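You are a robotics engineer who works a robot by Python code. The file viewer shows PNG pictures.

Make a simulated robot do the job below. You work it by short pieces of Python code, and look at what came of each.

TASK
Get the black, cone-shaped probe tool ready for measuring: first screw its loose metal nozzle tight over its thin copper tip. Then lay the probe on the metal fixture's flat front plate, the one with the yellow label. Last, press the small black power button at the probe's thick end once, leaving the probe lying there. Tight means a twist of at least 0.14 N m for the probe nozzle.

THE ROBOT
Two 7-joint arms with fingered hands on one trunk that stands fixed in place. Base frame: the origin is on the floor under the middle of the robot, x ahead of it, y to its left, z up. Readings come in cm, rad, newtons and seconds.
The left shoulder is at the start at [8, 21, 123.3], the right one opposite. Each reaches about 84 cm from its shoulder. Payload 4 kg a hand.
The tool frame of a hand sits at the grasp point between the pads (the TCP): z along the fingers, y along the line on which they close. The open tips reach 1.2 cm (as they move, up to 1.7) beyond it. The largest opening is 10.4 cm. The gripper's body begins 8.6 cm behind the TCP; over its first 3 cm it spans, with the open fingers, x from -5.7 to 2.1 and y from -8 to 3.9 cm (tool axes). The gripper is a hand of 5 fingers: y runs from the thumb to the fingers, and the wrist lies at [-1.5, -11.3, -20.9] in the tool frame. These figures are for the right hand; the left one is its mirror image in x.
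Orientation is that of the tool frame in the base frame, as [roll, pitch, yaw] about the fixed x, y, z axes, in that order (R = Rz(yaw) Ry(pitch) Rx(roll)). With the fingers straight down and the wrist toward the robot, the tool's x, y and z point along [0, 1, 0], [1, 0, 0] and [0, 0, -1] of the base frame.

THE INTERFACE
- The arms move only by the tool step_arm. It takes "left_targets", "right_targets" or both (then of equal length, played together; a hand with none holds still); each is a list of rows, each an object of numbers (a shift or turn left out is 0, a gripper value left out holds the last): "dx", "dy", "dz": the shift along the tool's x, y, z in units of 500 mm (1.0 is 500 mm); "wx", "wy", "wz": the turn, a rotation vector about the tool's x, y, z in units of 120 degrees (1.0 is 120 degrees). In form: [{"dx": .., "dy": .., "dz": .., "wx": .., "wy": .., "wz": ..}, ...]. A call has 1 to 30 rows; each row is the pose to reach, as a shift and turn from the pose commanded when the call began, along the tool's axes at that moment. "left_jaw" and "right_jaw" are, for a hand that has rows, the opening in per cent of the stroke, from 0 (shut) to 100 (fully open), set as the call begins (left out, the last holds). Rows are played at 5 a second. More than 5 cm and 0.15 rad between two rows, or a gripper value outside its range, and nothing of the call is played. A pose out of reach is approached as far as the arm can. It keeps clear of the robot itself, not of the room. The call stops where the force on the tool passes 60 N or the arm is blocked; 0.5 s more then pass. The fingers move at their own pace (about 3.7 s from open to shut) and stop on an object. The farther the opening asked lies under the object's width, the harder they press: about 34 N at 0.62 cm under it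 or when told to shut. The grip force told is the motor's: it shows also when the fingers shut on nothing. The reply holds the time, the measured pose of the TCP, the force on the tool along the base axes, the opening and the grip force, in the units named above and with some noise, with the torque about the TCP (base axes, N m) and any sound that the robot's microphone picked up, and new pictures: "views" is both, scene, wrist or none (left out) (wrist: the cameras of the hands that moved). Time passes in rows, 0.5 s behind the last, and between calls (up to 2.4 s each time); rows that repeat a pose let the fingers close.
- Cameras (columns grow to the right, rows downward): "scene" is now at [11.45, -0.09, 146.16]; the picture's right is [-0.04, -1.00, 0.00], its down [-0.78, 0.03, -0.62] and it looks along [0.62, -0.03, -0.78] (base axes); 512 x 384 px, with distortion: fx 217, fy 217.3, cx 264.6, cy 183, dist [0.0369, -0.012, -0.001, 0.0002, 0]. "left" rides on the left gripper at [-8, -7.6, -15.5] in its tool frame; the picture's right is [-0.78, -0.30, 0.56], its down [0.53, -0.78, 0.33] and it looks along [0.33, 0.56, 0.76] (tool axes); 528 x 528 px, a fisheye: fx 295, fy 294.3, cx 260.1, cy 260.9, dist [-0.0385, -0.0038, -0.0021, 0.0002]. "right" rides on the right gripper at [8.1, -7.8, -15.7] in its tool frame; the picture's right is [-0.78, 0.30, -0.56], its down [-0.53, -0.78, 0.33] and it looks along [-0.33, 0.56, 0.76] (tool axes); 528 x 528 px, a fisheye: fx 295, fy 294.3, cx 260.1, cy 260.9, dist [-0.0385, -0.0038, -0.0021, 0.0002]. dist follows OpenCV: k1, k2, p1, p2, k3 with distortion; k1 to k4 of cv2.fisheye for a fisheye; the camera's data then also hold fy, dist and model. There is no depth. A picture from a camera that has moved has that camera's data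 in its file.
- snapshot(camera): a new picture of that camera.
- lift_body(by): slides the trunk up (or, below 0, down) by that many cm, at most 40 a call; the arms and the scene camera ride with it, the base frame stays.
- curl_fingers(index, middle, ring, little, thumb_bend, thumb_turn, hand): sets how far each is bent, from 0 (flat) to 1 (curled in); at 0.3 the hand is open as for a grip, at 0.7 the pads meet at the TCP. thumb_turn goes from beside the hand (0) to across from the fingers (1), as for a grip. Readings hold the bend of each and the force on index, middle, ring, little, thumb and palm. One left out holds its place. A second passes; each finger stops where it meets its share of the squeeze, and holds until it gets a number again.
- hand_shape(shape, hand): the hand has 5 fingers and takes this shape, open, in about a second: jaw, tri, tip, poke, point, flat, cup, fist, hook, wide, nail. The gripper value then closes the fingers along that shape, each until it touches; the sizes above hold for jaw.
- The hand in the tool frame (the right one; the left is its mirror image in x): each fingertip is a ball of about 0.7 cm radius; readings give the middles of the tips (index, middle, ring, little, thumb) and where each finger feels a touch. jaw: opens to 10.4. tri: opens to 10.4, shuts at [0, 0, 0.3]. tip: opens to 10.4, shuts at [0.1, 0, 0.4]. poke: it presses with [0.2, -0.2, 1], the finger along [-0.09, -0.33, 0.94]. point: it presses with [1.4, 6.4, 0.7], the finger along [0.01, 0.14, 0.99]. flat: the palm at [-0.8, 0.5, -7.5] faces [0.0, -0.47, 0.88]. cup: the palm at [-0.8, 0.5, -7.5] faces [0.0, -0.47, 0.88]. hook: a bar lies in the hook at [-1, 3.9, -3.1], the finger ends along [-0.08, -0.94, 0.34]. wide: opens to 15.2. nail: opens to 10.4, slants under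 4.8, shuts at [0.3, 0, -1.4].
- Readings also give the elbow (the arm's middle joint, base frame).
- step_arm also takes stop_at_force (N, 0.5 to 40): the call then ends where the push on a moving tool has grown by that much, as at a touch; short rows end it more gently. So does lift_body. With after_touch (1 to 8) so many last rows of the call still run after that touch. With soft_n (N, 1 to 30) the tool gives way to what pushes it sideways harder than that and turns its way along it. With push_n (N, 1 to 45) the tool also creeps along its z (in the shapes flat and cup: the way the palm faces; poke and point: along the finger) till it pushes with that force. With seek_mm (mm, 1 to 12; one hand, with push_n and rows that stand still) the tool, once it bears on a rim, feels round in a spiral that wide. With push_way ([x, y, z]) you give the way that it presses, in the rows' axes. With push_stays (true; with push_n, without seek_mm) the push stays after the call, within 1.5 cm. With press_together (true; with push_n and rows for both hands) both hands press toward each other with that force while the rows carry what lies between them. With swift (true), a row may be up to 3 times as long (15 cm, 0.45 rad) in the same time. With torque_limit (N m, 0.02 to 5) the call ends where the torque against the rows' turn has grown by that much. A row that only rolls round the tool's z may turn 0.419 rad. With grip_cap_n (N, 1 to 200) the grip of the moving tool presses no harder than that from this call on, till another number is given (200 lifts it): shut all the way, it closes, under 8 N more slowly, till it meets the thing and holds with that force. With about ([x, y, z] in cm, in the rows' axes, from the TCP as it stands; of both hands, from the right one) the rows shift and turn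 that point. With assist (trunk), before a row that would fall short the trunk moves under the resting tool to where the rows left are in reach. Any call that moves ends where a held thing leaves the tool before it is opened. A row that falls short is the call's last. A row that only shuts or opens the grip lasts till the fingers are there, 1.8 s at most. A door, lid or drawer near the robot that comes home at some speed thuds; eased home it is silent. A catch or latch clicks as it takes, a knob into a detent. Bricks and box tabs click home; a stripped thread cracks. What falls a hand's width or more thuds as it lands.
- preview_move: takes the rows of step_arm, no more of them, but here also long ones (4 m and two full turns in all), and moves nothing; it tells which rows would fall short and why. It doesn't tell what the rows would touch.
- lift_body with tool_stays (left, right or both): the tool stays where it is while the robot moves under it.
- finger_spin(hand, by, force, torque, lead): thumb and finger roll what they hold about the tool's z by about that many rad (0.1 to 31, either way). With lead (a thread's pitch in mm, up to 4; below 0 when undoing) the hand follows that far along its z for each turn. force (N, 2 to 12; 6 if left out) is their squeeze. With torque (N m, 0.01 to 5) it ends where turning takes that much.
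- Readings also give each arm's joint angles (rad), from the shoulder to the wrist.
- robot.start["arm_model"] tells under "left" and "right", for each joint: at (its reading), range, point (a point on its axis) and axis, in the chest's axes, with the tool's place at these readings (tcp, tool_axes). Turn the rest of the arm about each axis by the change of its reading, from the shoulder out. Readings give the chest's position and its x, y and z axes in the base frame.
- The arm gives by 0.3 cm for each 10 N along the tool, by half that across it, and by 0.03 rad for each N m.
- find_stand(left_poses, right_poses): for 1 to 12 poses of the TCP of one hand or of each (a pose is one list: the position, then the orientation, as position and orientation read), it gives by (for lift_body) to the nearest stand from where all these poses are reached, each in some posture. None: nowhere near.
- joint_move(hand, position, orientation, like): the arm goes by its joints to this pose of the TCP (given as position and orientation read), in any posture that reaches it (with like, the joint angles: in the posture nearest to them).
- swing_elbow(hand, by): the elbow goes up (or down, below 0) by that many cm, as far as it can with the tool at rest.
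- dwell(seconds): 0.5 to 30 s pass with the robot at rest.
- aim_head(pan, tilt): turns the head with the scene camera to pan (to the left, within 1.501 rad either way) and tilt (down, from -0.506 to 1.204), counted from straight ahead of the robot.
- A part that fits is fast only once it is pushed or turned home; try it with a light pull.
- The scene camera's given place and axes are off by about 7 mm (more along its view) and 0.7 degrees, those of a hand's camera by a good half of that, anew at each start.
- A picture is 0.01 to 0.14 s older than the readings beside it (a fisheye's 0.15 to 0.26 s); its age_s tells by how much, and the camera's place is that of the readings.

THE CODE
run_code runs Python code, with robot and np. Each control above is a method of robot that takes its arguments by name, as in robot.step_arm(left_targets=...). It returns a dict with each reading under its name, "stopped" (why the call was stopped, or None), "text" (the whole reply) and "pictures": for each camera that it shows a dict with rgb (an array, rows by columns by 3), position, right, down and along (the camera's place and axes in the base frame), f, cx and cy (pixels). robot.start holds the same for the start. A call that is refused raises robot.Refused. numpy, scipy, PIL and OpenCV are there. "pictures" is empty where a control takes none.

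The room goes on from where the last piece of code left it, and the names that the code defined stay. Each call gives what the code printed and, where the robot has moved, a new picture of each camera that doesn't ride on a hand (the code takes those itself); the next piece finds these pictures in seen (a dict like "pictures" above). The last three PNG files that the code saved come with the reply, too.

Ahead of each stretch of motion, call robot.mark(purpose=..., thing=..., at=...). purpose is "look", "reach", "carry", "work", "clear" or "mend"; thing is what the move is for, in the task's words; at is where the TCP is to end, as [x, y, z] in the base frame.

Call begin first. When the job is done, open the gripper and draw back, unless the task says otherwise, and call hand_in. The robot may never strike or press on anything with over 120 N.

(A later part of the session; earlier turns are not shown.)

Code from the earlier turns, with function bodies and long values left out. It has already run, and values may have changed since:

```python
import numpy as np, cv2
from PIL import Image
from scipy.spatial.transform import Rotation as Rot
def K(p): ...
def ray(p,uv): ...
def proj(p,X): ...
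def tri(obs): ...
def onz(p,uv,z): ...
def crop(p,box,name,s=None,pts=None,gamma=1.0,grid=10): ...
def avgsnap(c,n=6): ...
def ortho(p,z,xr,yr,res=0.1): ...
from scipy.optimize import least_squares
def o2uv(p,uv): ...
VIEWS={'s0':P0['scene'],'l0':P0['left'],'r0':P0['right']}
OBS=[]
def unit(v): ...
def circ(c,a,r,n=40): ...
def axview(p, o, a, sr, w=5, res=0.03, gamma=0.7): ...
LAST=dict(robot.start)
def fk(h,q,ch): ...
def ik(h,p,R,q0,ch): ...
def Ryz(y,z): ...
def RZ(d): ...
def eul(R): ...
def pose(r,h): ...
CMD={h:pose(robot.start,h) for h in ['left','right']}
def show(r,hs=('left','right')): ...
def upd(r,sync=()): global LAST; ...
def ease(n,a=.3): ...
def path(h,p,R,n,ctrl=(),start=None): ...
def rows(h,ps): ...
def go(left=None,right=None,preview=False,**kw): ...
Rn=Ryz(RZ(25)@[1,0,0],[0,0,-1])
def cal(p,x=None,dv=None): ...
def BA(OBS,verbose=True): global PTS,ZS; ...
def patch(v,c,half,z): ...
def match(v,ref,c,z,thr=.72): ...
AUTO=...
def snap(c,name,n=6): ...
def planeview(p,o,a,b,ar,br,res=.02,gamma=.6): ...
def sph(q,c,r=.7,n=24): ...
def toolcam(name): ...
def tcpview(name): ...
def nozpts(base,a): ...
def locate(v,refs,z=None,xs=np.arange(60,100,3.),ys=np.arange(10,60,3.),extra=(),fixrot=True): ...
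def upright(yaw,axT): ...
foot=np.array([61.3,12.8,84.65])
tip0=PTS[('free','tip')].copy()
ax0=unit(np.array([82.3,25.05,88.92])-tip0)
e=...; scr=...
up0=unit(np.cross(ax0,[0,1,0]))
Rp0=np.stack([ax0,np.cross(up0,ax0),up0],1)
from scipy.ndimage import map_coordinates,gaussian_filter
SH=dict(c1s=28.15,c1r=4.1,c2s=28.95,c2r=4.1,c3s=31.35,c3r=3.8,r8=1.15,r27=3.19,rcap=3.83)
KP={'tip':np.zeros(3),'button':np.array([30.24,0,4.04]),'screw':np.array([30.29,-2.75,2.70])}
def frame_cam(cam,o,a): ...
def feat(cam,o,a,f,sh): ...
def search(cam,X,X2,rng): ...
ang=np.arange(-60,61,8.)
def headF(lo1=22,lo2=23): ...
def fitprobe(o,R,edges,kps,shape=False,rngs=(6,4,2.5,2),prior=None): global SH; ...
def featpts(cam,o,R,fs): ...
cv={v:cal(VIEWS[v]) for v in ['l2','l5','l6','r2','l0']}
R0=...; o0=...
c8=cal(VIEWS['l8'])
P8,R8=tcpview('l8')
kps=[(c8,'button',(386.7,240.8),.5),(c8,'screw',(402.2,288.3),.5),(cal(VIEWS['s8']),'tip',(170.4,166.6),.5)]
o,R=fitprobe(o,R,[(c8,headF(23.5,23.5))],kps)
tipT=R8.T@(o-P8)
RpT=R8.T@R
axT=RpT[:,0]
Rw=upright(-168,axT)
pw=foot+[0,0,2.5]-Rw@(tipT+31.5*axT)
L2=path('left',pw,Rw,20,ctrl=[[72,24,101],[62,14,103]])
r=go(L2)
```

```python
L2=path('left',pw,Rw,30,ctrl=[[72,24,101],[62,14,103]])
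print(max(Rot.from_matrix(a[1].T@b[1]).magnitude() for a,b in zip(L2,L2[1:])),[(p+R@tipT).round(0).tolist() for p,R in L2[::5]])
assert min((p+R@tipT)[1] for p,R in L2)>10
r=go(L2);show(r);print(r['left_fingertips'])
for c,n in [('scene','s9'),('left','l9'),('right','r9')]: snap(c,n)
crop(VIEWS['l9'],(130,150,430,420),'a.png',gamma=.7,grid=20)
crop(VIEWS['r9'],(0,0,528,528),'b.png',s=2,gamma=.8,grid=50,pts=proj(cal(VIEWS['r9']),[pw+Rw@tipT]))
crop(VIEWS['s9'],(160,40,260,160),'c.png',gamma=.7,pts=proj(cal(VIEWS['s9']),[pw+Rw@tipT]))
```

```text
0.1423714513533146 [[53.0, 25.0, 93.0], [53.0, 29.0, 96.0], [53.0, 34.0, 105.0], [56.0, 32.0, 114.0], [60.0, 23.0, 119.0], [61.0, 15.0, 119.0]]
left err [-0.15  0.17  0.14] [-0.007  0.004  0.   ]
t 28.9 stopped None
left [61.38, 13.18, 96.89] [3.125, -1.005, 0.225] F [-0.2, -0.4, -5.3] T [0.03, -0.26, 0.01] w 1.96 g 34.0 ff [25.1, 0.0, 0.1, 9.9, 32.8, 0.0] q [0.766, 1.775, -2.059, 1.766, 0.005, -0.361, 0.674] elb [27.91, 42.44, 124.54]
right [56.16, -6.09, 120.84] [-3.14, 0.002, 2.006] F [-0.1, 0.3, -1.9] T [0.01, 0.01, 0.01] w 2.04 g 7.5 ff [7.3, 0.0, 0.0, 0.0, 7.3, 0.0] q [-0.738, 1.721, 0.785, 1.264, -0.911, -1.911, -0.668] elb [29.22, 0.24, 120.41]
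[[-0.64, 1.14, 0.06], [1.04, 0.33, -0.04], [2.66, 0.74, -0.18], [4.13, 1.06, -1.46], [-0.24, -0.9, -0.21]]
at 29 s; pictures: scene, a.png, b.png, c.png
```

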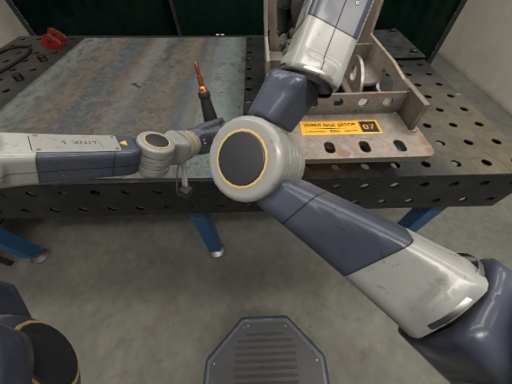

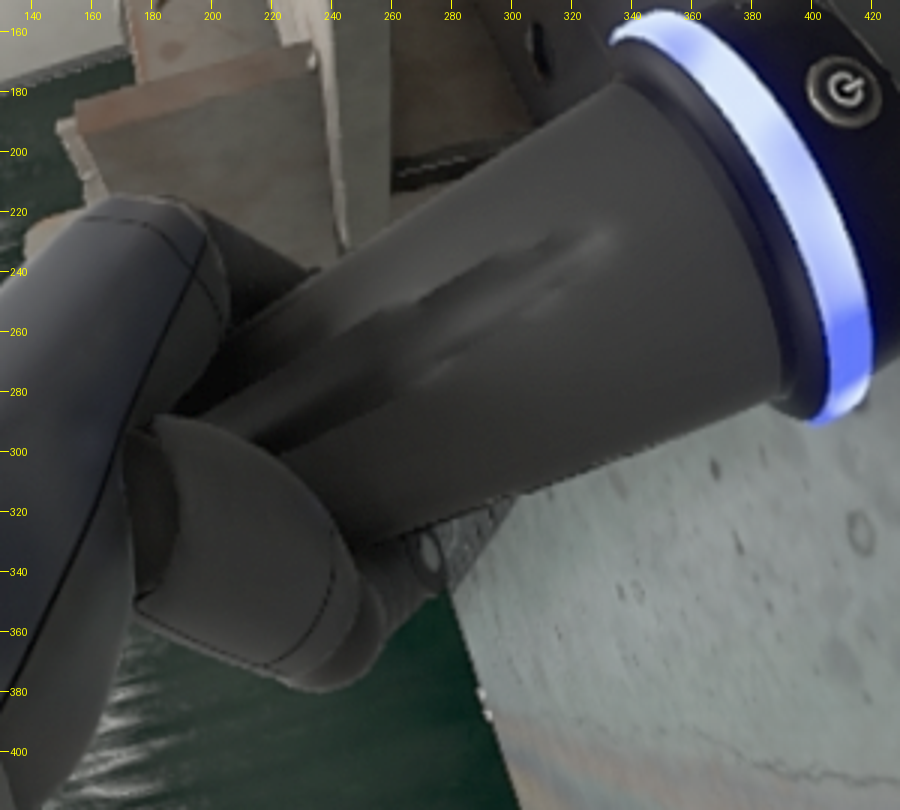

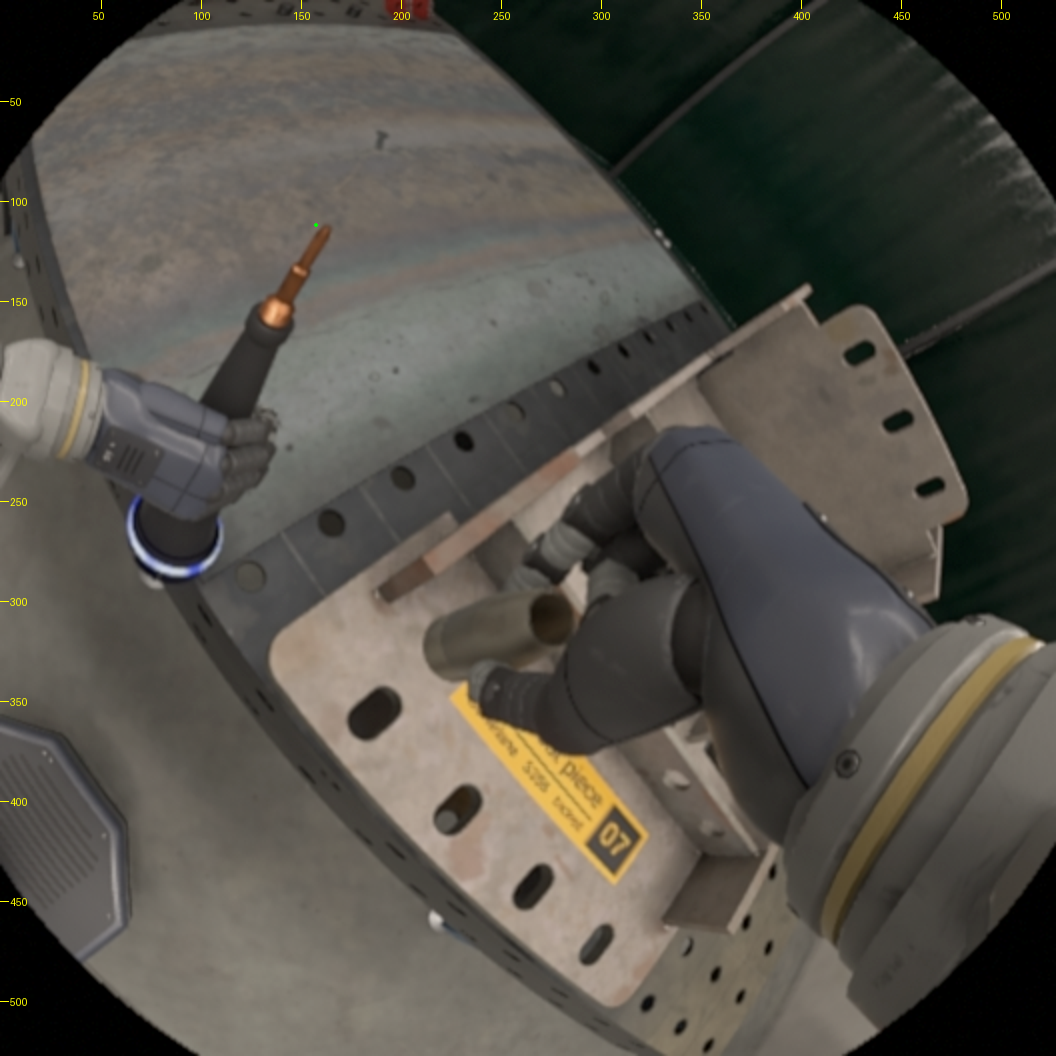

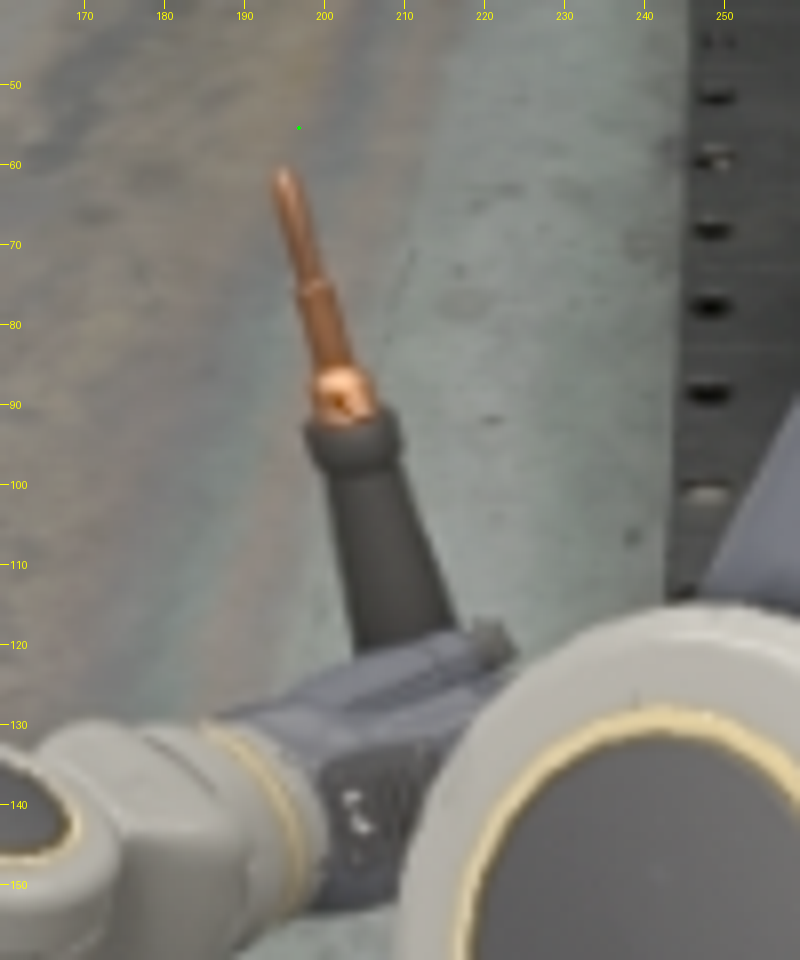

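```python
print([l for l in LAST['text'].split('\n') if 'touch' in l or 'sound' in l])
locate('r9',['r5']);locate('s9',['s1'],xs=np.arange(75,115,4.),ys=np.arange(25,70,4.))
c9={v:cal(VIEWS[v]) for v in ['l9','r9','s9']}
kps=[(c9['l9'],'button',(411.3,179.3),1.5),(c9['s9'],'tip',(194.8,60.9),.7),(c9['r9'],'tip',(162.8,113.2),1),(c9['r9'],(28.7,0,0),(87,265.5),3),(c9['l9'],(27.5,0,0),(362,227),8)]
p,Rh=CMD['left']
o,R=fitprobe(p+Rh@tipT,Rh@RpT,[],kps,rngs=(0,))
def tipF(hi=13): return [('l',f,s,sg) for f,s in [('cone',np.arange(8.5,hi,.3)),(1.33,np.arange(6.6,7.3,.3)),(.4,np.arange(1,2.5,.3)),(.53,np.arange(3.2,4.8,.3))] for sg in(-1,1)]
o,R=fitprobe(o,R,[(c9['l9'],headF(22,24)),(c9['r9'],tipF()),(c9['s9'],tipF())],kps[:3],rngs=(8,5,3,2.5))
print('tip',o,'axis',R[:,0],'foot',o+31.4*R[:,0],'btn dir',R[:,2])
crop(VIEWS['l9'],(200,110,480,350),'a.png',gamma=.6,pts=featpts(c9['l9'],o,R,headF(22,24)),s=4,grid=20)
crop(VIEWS['r9'],(40,100,200,300),'b.png',gamma=.6,pts=featpts(c9['r9'],o,R,tipF()+headF()[:3]))
crop(VIEWS['s9'],(170,50,240,130),'c.png',gamma=.6,pts=featpts(c9['s9'],o,R,tipF()))
```

```text
['left_touch: [[-0.99, 2.66, -4.13], -, -, [4.84, 1.85, -6.0], [-0.41, -1.88, -2.92]]', 'right_touch: [[0.07, 1.26, 0.42], -, -, -, [0.13, -1.38, 0.27]]']
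r9 103 dv [-0.062  0.047 -0.045 -0.    -0.     0.   ] med 0.07
s9 72 dv [-0.022  0.018 -0.009 -0.     0.     0.   ] med 0.04
fit n 16 med 0.52 kp [[1.0, -0.8], [0.1, -0.4], [-0.0, -0.2], [6.7, -3.2], [-2.6, 4.3]]
fit n 204 med 0.69 kp [[0.1, -0.1], [-1.0, -2.9], [2.8, -4.5]]
tip [ 63.56802786  14.21055494 117.19842835] axis [-0.26742284 -0.10862622 -0.95743687] foot [55.17095053 10.79969161 87.13491053] btn dir [-0.96160143  0.09371609  0.25795347]
at 29 s; pictures: a.png, b.png, c.png
```

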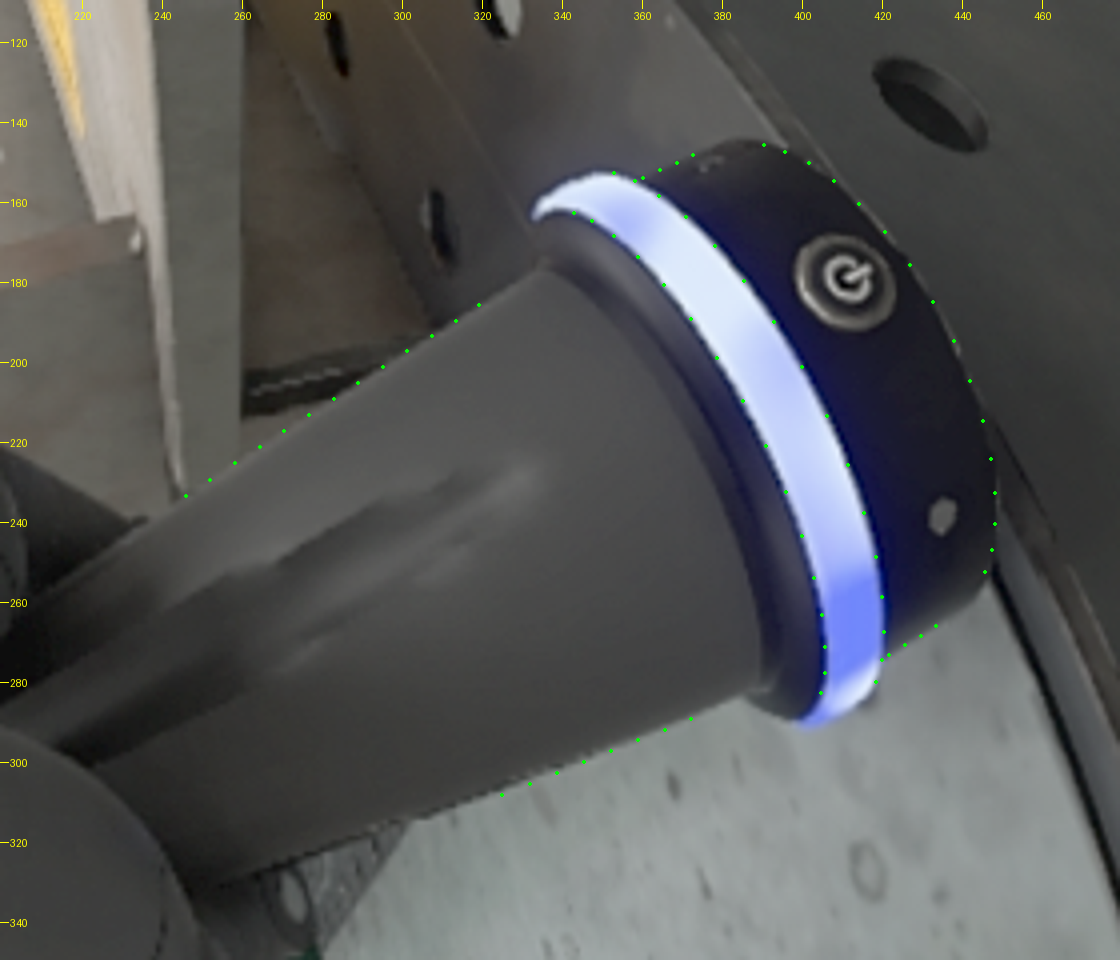

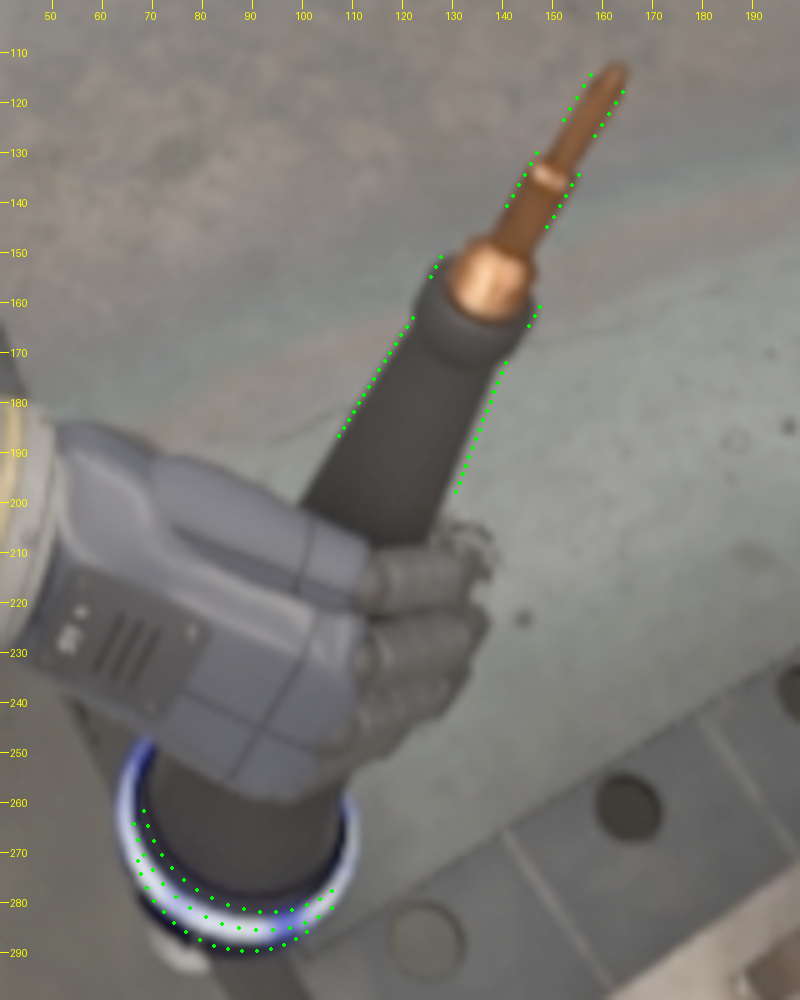

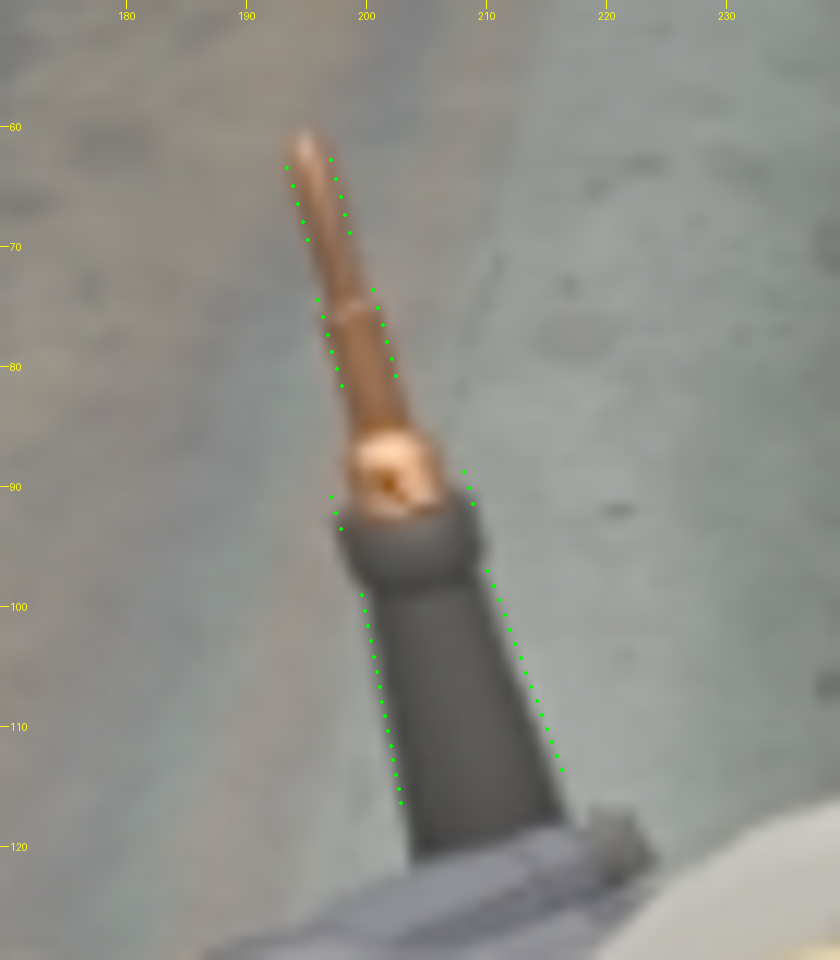

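```python
def fitprobe2(o,R,edges,kps,free,rngs=(4,3,2)):
    # edges/kps name views; free: {view: sigma of its position}
    fv=list(free);base={v:cal(VIEWS[v]) for v in {e[0] for e in edges}|{k[0] for k in kps}};D={v:np.zeros(3) for v in fv}
    def cam(v,D):
        c=dict(base[v]);c['position']=c['position']+D.get(v,0);return c
    for rng in rngs:
        M=[(v,f,*search(cam(v,D),*feat(cam(v,D),o,R[:,0],f,SH),rng)) for v,fs in edges for f in fs]
        def un(x):
            R2=Rot.from_rotvec(x[3:6]).as_matrix()@R
            return o+R@[22,0,0]+x[:3]-R2@[22,0,0],R2,{v:D[v]+x[6+3*i:9+3*i] for i,v in enumerate(fv)}
        def res(x):
            o2,R2,D2=un(x);r=[x[:3]/5,x[3:6]/1]+[D2[v]/free[v] for v in fv]
            for v,f,u,n,ok in M:
                c=cam(v,D2);r.append((((proj(c,feat(c,o2,R2[:,0],f,SH)[0])-u)*n).sum(1)/1.0)[ok])
            for v,k,uv,sg in kps: r.append((proj(cam(v,D2),o2+R2@(KP[k] if isinstance(k,str) else np.array(k)))[0]-uv)/sg)
            return np.concatenate(r)
        s=least_squares(res,np.zeros(6+3*len(fv)),loss='soft_l1');o,R,D=un(s.x)
    print('med',np.median(abs(s.fun[6:])).round(2),'kp',[(proj(cam(v,D),o+R@(KP[k] if isinstance(k,str) else np.array(k)))[0]-uv).round(1).tolist() for v,k,uv,_ in kps],{v:D[v].round(2) for v in D})
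    print('tip',o.round(2),'axis',R[:,0].round(4),'foot',(o+31.4*R[:,0]).round(2),'btn dir',R[:,2].round(3))
    return o,R,{v:cam(v,D) for v in base},D
SH['r8']=1.17
kps=[('l9','button',(411.3,179.3),.5),('l9','screw',(435,238.5),.5),('s9','tip',(194.8,60.9),.4),('r9','tip',(162.8,113.2),.5)]
o,R,cs,D=fitprobe2(o,R,[('l9',headF(22,24)),('r9',tipF()+headF()[:2]),('s9',tipF())],kps,{'l9':.25,'r9':.05,'s9':.1})
crop(VIEWS['l9'],(200,110,480,350),'a.png',gamma=.6,pts=featpts(cs['l9'],o,R,headF(22,24)),s=4,grid=20)
crop(VIEWS['r9'],(40,100,200,300),'b.png',gamma=.6,pts=featpts(cs['r9'],o,R,tipF()+headF()[:3]))
print(tcpview('l9')[0],tcpview('r9')[0])
```

```text
med 0.19 kp [[0.2, -0.0], [-0.2, -0.0], [-0.0, -0.1], [0.5, 0.1]] {'l9': array([-0.46,  0.1 , -0.35]), 'r9': array([0.  , 0.01, 0.  ]), 's9': array([ 0.03, -0.06,  0.03])}
tip [ 63.34  14.02 116.77] axis [-0.2751 -0.0987 -0.9563] foot [54.7  10.92 86.74] btn dir [-0.959  0.091  0.267]
[61.4186248  13.02938239 96.8735317 ] [ 56.08018669  -6.11163063 120.80655845]
at 29 s; pictures: a.png, b.png
```

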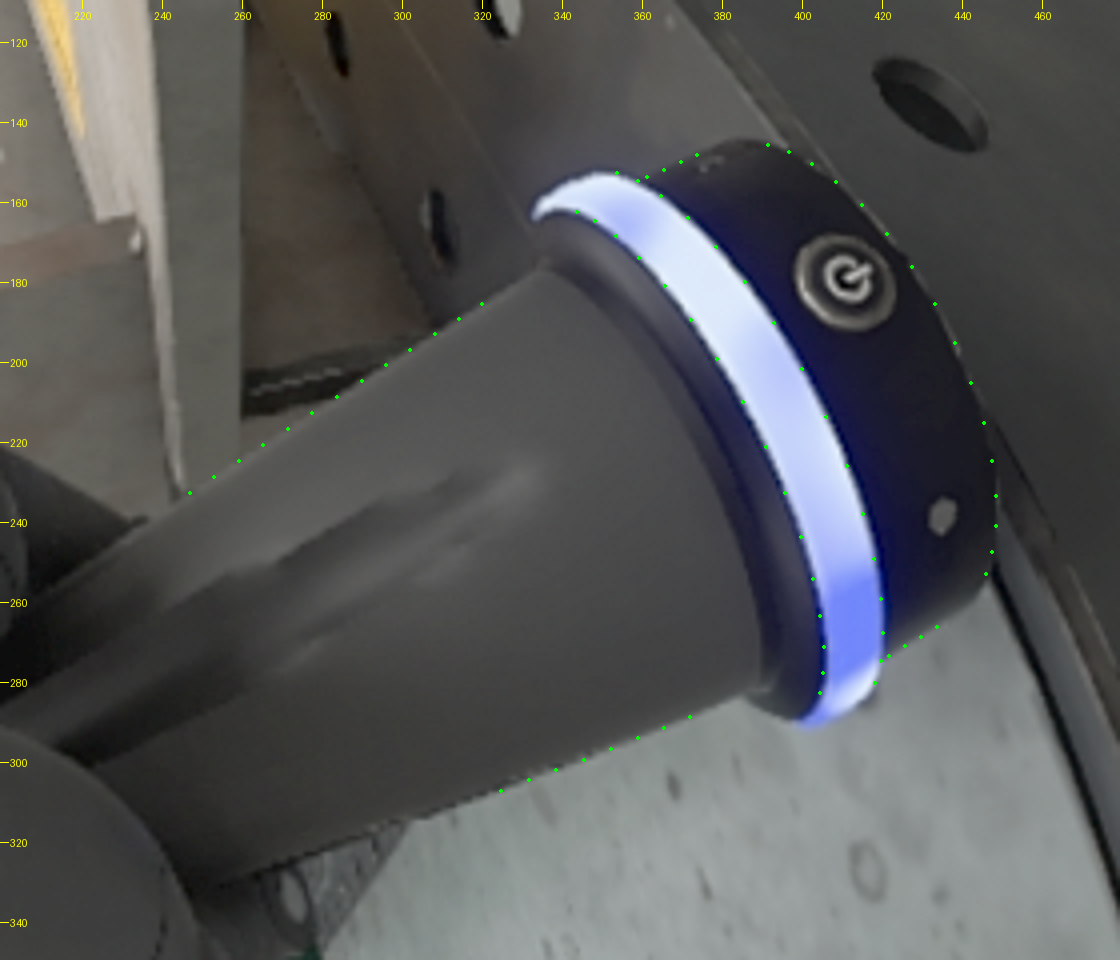

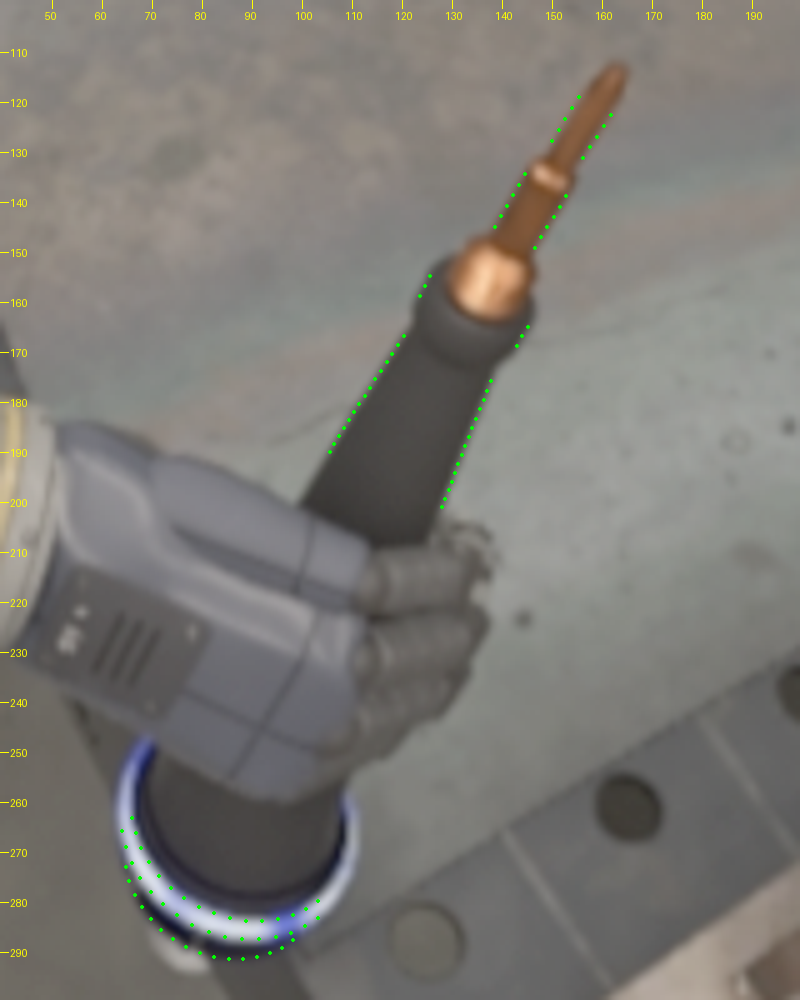

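```python
for i,k in enumerate([(30,0,4),(30,-3,2),(30,3,2),(23,0,0)]):
    for v in ['l9','r9','s9']: OBS.append((v,('free',f'p9_{i}'),proj(cs[v],o+R@np.array(k))[0],.7 if v!='s9' else .4))
for k in list(PTS):
    if k[0]=='sheet' and isinstance(k[1],tuple):
        for v in ['r9','s9']:
            uv=match(v,'l0',PTS[k][:2],ZS)
            if uv is not None: AUTO.append((v,k,uv,.4))
BA(OBS+AUTO)
o,R,cs,D=fitprobe2(o+[0,0,ZS-84.64],R,[('l9',headF(22,24)),('r9',tipF()+headF()[:2]),('s9',tipF())],kps,{'l9':.15,'r9':.05,'s9':.1})
P9,R9=tcpview('l9');tipT=R9.T@(o-P9);RpT=R9.T@R;axT=RpT[:,0];print(P9,tcpview('r9')[0],tipT,axT,tipT+22*axT)
q=toolcam('r2');ql=toolcam('l2')
crop(VIEWS['r2'],(215,250,345,400),'a.png',gamma=.7,pts=proj(q,np.vstack([sph(q,c) for c in [[0,3.34,.34],[-.03,-3.39,.31]]])))
crop(VIEWS['r9'],(195,265,315,380),'b.png',gamma=.7)
```

```text
scene [-0.11  0.53  0.9 ] [-0.63 -0.54 -0.43] sd [0.15 0.11 0.21] [0.06 0.09 0.1 ]
left [ 0.02 -0.2  -0.85] [ 0.01  0.07 -0.19] sd [0.1  0.07 0.15] [0.07 0.07 0.11]
right [ 0.14 -0.03 -0.38] [0.18 0.07 0.17] sd [0.1  0.08 0.17] [0.07 0.06 0.1 ]
l0 [ 0.06  0.05 -0.01] [-0.0002  0.0002  0.0005]
l2 [-0.02  0.05 -0.12] [0.     0.0007 0.0004]
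l5 [ 0.02 -0.1   0.17] [ 0.0003 -0.0005 -0.0006]
l9 [-0.05  0.   -0.05] [ 0.      0.0001 -0.    ]
r0 [ 0.    0.   -0.08] [-0.0002  0.0006  0.0005]
r2 [0.1  0.05 0.06] [ 0.0009 -0.0008 -0.0016]
r3 [-0.02 -0.07  0.07] [ 0.0004 -0.0001  0.0003]
r5 [-0.04 -0.02 -0.  ] [-0.0004  0.0001  0.0002]
r9 [-0.04  0.03 -0.01] [-0.0003  0.0001  0.0005]
s0 [-0.01 -0.01 -0.02] [ 0.0001  0.     -0.0001]
s1 [-0.01  0.01 -0.01] [-0. -0. -0.]
s2 [-0.01  0.01 -0.  ] [0.0001 0.0001 0.    ]
s9 [ 0.02 -0.01  0.  ] [-0.0001  0.0001  0.0003]
zs,grid [84.992 60.244  4.925 84.474  0.002 10.016] [0.156 0.128 0.09  0.171 0.002 0.02 ] rms 0.24 469
button [83.49 25.01 93.5 ] [0.13 0.09 0.17]
lab1 [ 71.35 -13.1   94.62] [0.33 0.24 0.45]
lab2 [ 64.61 -13.04  94.66] [0.28 0.23 0.45]
noz_top [68.26 12.98 91.61] [0.14 0.08 0.2 ]
p9_0 [51.25 11.35 89.55] [0.15 0.09 0.18]
p9_1 [53.32 14.12 88.67] [0.17 0.08 0.2 ]
p9_2 [52.99  8.21 89.36] [0.14 0.1  0.17]
p9_3 [56.99 11.68 95.12] [0.15 0.08 0.15]
pc [75.46 -0.92 94.59] [0.28 0.14 0.33]
slot2 [ 58.85 -20.33  94.67] [0.28 0.26 0.5 ]
tip [54.06 24.94 85.51] [0.11 0.09 0.21]
weld [65.15 -3.05 94.72] [0.15 0.14 0.2 ]
med 0.2 kp [[0.1, -0.0], [-0.2, -0.0], [-0.0, -0.1], [0.5, 0.1]] {'l9': array([-0.07,  0.04, -0.01]), 'r9': array([ 0.,  0., -0.]), 's9': array([ 0.02, -0.03,  0.02])}
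tip [ 63.34  13.97 117.09] axis [-0.275  -0.0995 -0.9563] foot [54.71 10.84 87.06] btn dir [-0.96   0.092  0.266]
[61.36853482 13.03192508 96.82536673] [ 56.09896686  -6.12345929 120.83674311] [18.25351227 -0.31369927 -9.06000685] [-0.96300793  0.030628    0.26772683] [-2.93266216  0.36011667 -3.17001662]
at 29 s; pictures: a.png, b.png
```

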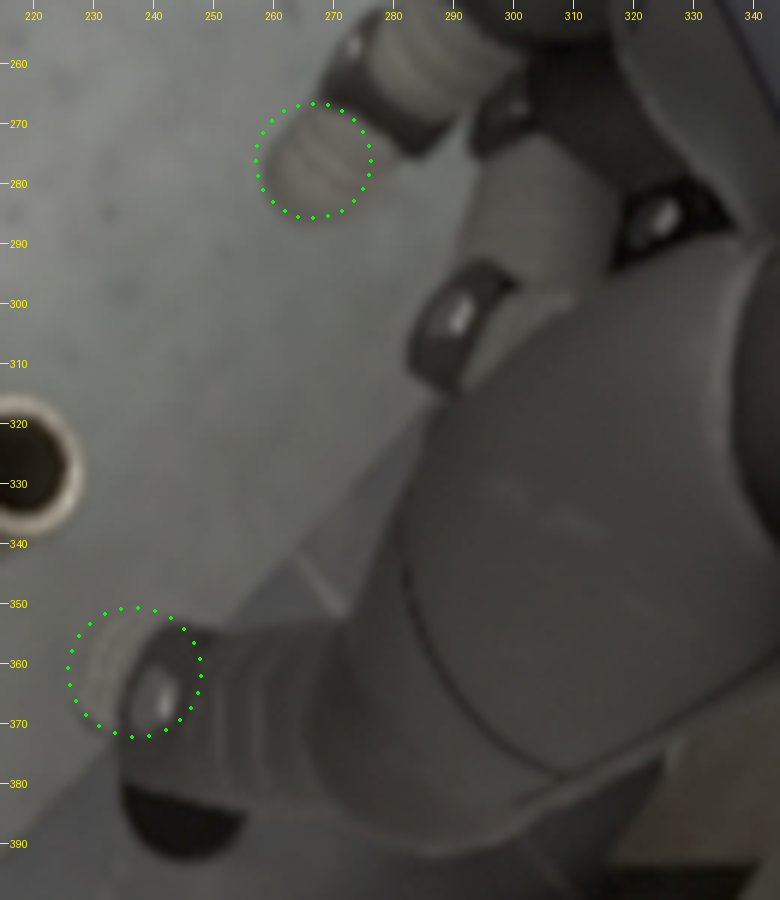

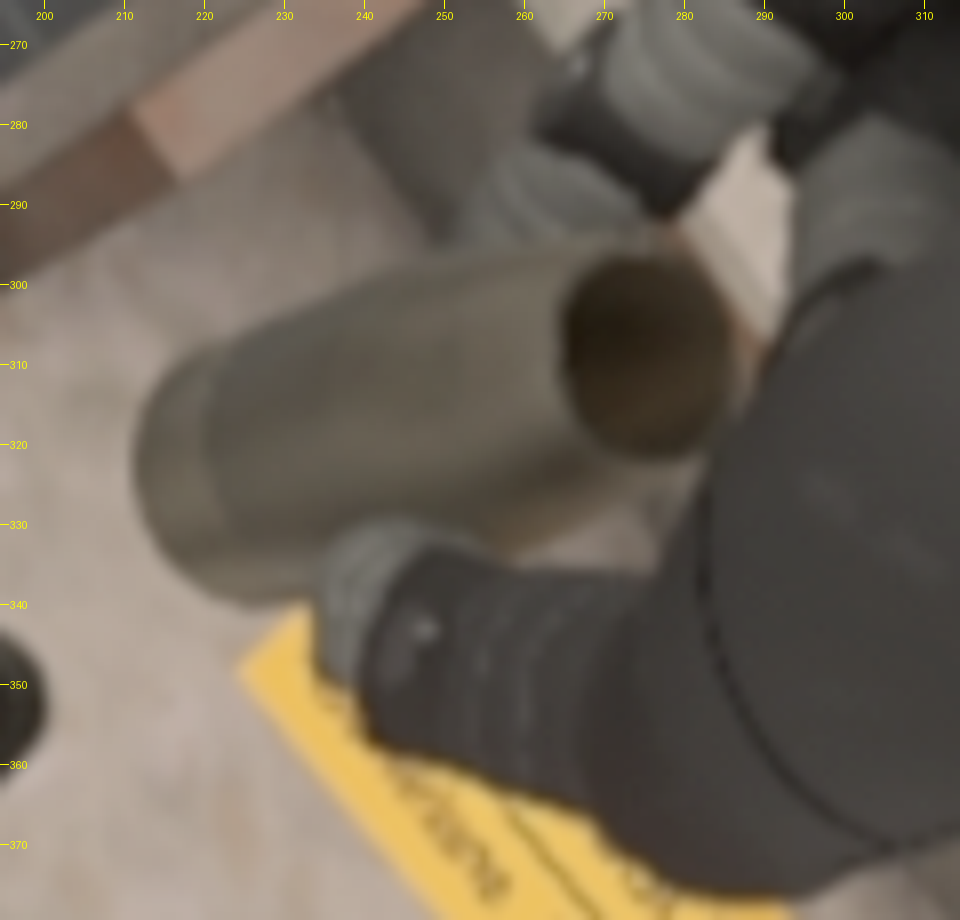

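```python
CMD['left']=(P9,R9);CMD['right']=tcpview('r9')
foot=np.array([61.0,12.2,85.0])
Rw=Rot.align_vectors([[0,0,-1]],[R9@axT])[0].as_matrix()@R9
pw=foot+[0,0,.7]-Rw@(tipT+31.4*axT)
L=path('left',pw,Rw,10,ctrl=[(P9+pw)/2+[0,0,.8]]);L+=L[-1:]*2
Rr=path('right',[61.0,12.2,123.8],Rn,12,ctrl=[[58,2,125]])
print(pw,[round(circ(p+R@(tipT+31.4*axT),R@axT,3.85)[:,2].min(),1) for p,R in L])
pv=go(L,Rr,preview=True);print(pv);assert 'every row' in pv
robot.mark(purpose='carry',thing='probe upright on the table, and its nozzle over the copper tip',at=[float(v) for v in pw-[0,0,.7]])
r=go(L,Rr);show(r)
for c,n in [('scene','s10'),('left','l10'),('right','r10')]: snap(c,n)
p,Rh=CMD['left'];o,R=p+Rh@tipT,Rh@RpT
crop(VIEWS['l10'],(200,110,480,350),'a.png',gamma=.6,pts=featpts(cal(VIEWS['l10']),o,R,headF(22,24)),s=4,grid=20)
crop(VIEWS['r10'],(100,250,320,420),'b.png',gamma=.6,pts=featpts(cal(VIEWS['r10']),o,R,tipF()),s=5)
crop(VIEWS['s10'],(160,10,260,130),'c.png',gamma=.6,pts=featpts(cal(VIEWS['s10']),o,R,tipF()))
```

```text
[64.68681151 13.31373394 97.08650807] [np.float64(86.0), np.float64(86.0), np.float64(86.1), np.float64(86.1), np.float64(86.1), np.float64(86.0), np.float64(85.9), np.float64(85.8), np.float64(85.7), np.float64(85.7), np.float64(85.7), np.float64(85.7)]
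right hand would fall short: row 9 (row 9: the arm would meet the robot's body; short by 1.1 cm and 0.0 rad; another posture of the arm reaches the last pose; with assist the robot looks for a place from which the rows are in reach)
left fingertips at the last pose, as now bent (base frame): [[64.9, 12.3, 96.5], [65.0, 13.1, 98.1], [65.4, 12.6, 99.8], [64.7, 12.1, 101.4], [64.3, 14.2, 96.9]]
right fingertips at the last pose, as now bent (base frame): [[62.4, 12.9, 123.6], [60.9, 11.3, 129.8], [61.4, 9.7, 130.5], [62.0, 8.6, 130.9], [59.1, 11.4, 123.6]]
Traceback (most recent call last):
  File "code31", line 9, in <module>
    pv=go(L,Rr,preview=True);print(pv);assert 'every row' in pv
                                              ^^^^^^^^^^^^^^^^^
AssertionError
at 29 s; pictures: scene
```

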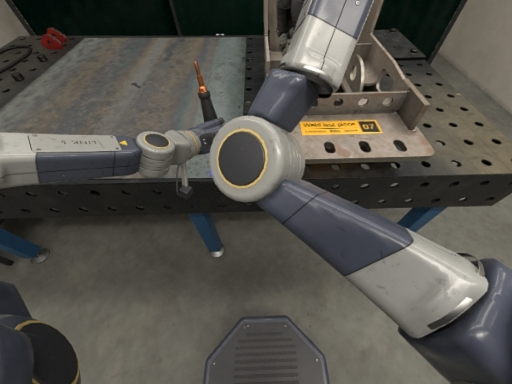

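```python
for tgt,yaw,ct in [([61,12.2,123.8],0,[64,-2,124]),([61,12.2,122.8],0,[62,0,124]),([61,12.2,123.8],15,[62,0,124]),([61,12.2,123.8],30,[62,0,124]),([62.5,12.2,123],15,[62,0,124]),([61,12.2,115],0,[62,0,120]),([61,12.2,115],20,[62,0,120])]:
    print(tgt,yaw,go(None,path('right',tgt,RZ(yaw)@Rn,12,ctrl=[ct]),preview=True).split('\n')[0])
```

```text
[61, 12.2, 123.8] 0 right hand would fall short: row 10 (row 10: the arm would meet the robot's body; short by 2.3 cm and 0.0 rad; another posture of the arm reaches the last pose; with assist the robot looks for a place from which the rows are in reach)
[61, 12.2, 122.8] 0 right hand would fall short: row 10 (row 10: the arm would meet the robot's body; short by 1.0 cm and 0.0 rad; another posture of the arm reaches the last pose; with assist the robot looks for a place from which the rows are in reach)
[61, 12.2, 123.8] 15 right hand would fall short: row 9 (row 9: the arm would meet the robot's body; short by 1.2 cm and 0.017 rad; another posture of the arm reaches the last pose; with assist the robot looks for a place from which the rows are in reach)
[61, 12.2, 123.8] 30 right hand would fall short: row 9, 11, 12 (row 9: the arm would meet the robot's body; short by 1.1 cm and 0.017 rad; the last pose is in reach with the trunk moved by 10.0 cm; with assist the robot looks for a place from which the rows are in reach)
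[62.5, 12.2, 123] 15 right hand would fall short: row 9 (row 9: the arm would meet the robot's body; short by 0.8 cm and 0.017 rad; another posture of the arm reaches the last pose; with assist the robot looks for a place from which the rows are in reach)
[61, 12.2, 115] 0 every row is in reach
[61, 12.2, 115] 20 every row is in reach
at 29 s; pictures: scene
```

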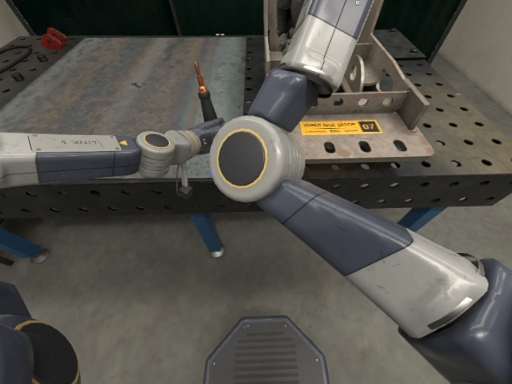

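```python
robot.mark(purpose='carry',thing='probe upright on the table, and its nozzle over the copper tip',at=[61.0,12.2,123.8])
r=upd(robot.lift_body(by=6,tool_stays='left'));show(r);print(r['chest position'])
snap('left','lt',1);snap('right','rt',1)
for h,v in [('left','lt'),('right','rt')]:
    a,b=tcpview(v),pose(r,h);CMD[h]=((a[0]+b[0])/2,b[1])
L=path('left',pw,Rw,10,ctrl=[(CMD['left'][0]+pw)/2+[0,0,.8]]);L+=L[-1:]*2
Rr=path('right',[61.0,12.2,123.8],Rn,12,ctrl=[[59.5,5,127]])
pv=go(L,Rr,preview=True);print(pv);assert 'every row' in pv
r=go(L,Rr);show(r)
for c,n in [('scene','s10'),('left','l10'),('right','r10')]: snap(c,n)
p,Rh=CMD['left'];o,R=p+Rh@tipT,Rh@RpT
crop(VIEWS['l10'],(200,110,480,350),'a.png',gamma=.6,pts=featpts(cal(VIEWS['l10']),o,R,headF(22,24)),s=4,grid=20)
crop(VIEWS['r10'],(100,250,320,420),'b.png',gamma=.6,pts=featpts(cal(VIEWS['r10']),o,R,tipF()),s=5)
crop(VIEWS['s10'],(160,20,260,140),'c.png',gamma=.6,pts=featpts(cal(VIEWS['s10']),o,R,tipF()))
```

```text
t 30.5 stopped None
left [61.34, 13.16, 96.93] [3.125, -1.005, 0.228] F [0.2, -0.5, -6.1] T [0.06, -0.26, -0.01] w 1.94 g 34.1 ff [22.2, 0.1, 0.0, 10.6, 29.9, 0.1] q [0.775, 1.552, -2.079, 1.695, -0.162, -0.387, 0.637] elb [28.45, 43.3, 123.87]
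right [56.06, -6.1, 126.8] [-3.14, 0.002, 2.006] F [1.2, 0.9, -0.6] T [0.04, 0.0, 0.02] w 2.04 g 7.6 ff [7.3, 0.0, 0.0, 0.0, 7.3, 0.0] q [-0.738, 1.719, 0.785, 1.265, -0.911, -1.909, -0.67] elb [29.27, -0.02, 126.36]
[0.47, 0.25, 123.29]
every row is in reach
left fingertips at the last pose, as now bent (base frame): [[64.7, 12.4, 96.5], [64.9, 13.1, 98.1], [65.6, 12.5, 99.6], [64.6, 12.3, 101.4], [64.4, 14.2, 97.0]]
right fingertips at the last pose, as now bent (base frame): [[62.4, 12.9, 123.6], [61.0, 11.2, 129.9], [61.5, 9.6, 130.6], [62.0, 8.5, 131.0], [59.2, 11.3, 123.7]]
left err [-0.09  0.16  0.01] [ 0.004  0.002 -0.003]
right err [-0.26 -0.21  0.22] [ 0.006 -0.002 -0.001]
t 34.1 stopped None
left [64.6, 13.47, 97.1] [-3.012, -1.296, 0.088] F [-1.3, -0.9, -5.4] T [0.07, -0.19, -0.01] w 1.87 g 34.2 ff [21.5, 0.0, 0.0, 7.6, 27.1, 0.1] q [0.791, 1.295, -1.993, 1.583, -0.583, -0.476, 0.564] elb [27.16, 43.08, 115.82]
right [60.74, 11.99, 124.02] [3.137, -0.005, 2.006] F [-0.7, -0.2, -1.5] T [0.01, 0.0, -0.02] w 2.04 g 7.3 ff [7.3, 0.0, 0.0, 0.0, 7.3, 0.1] q [-0.848, 1.742, 0.826, 0.728, -0.941, -1.538, -0.185] elb [26.51, 2.01, 126.88]
at 34 s; pictures: scene, a.png, b.png, c.png
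```

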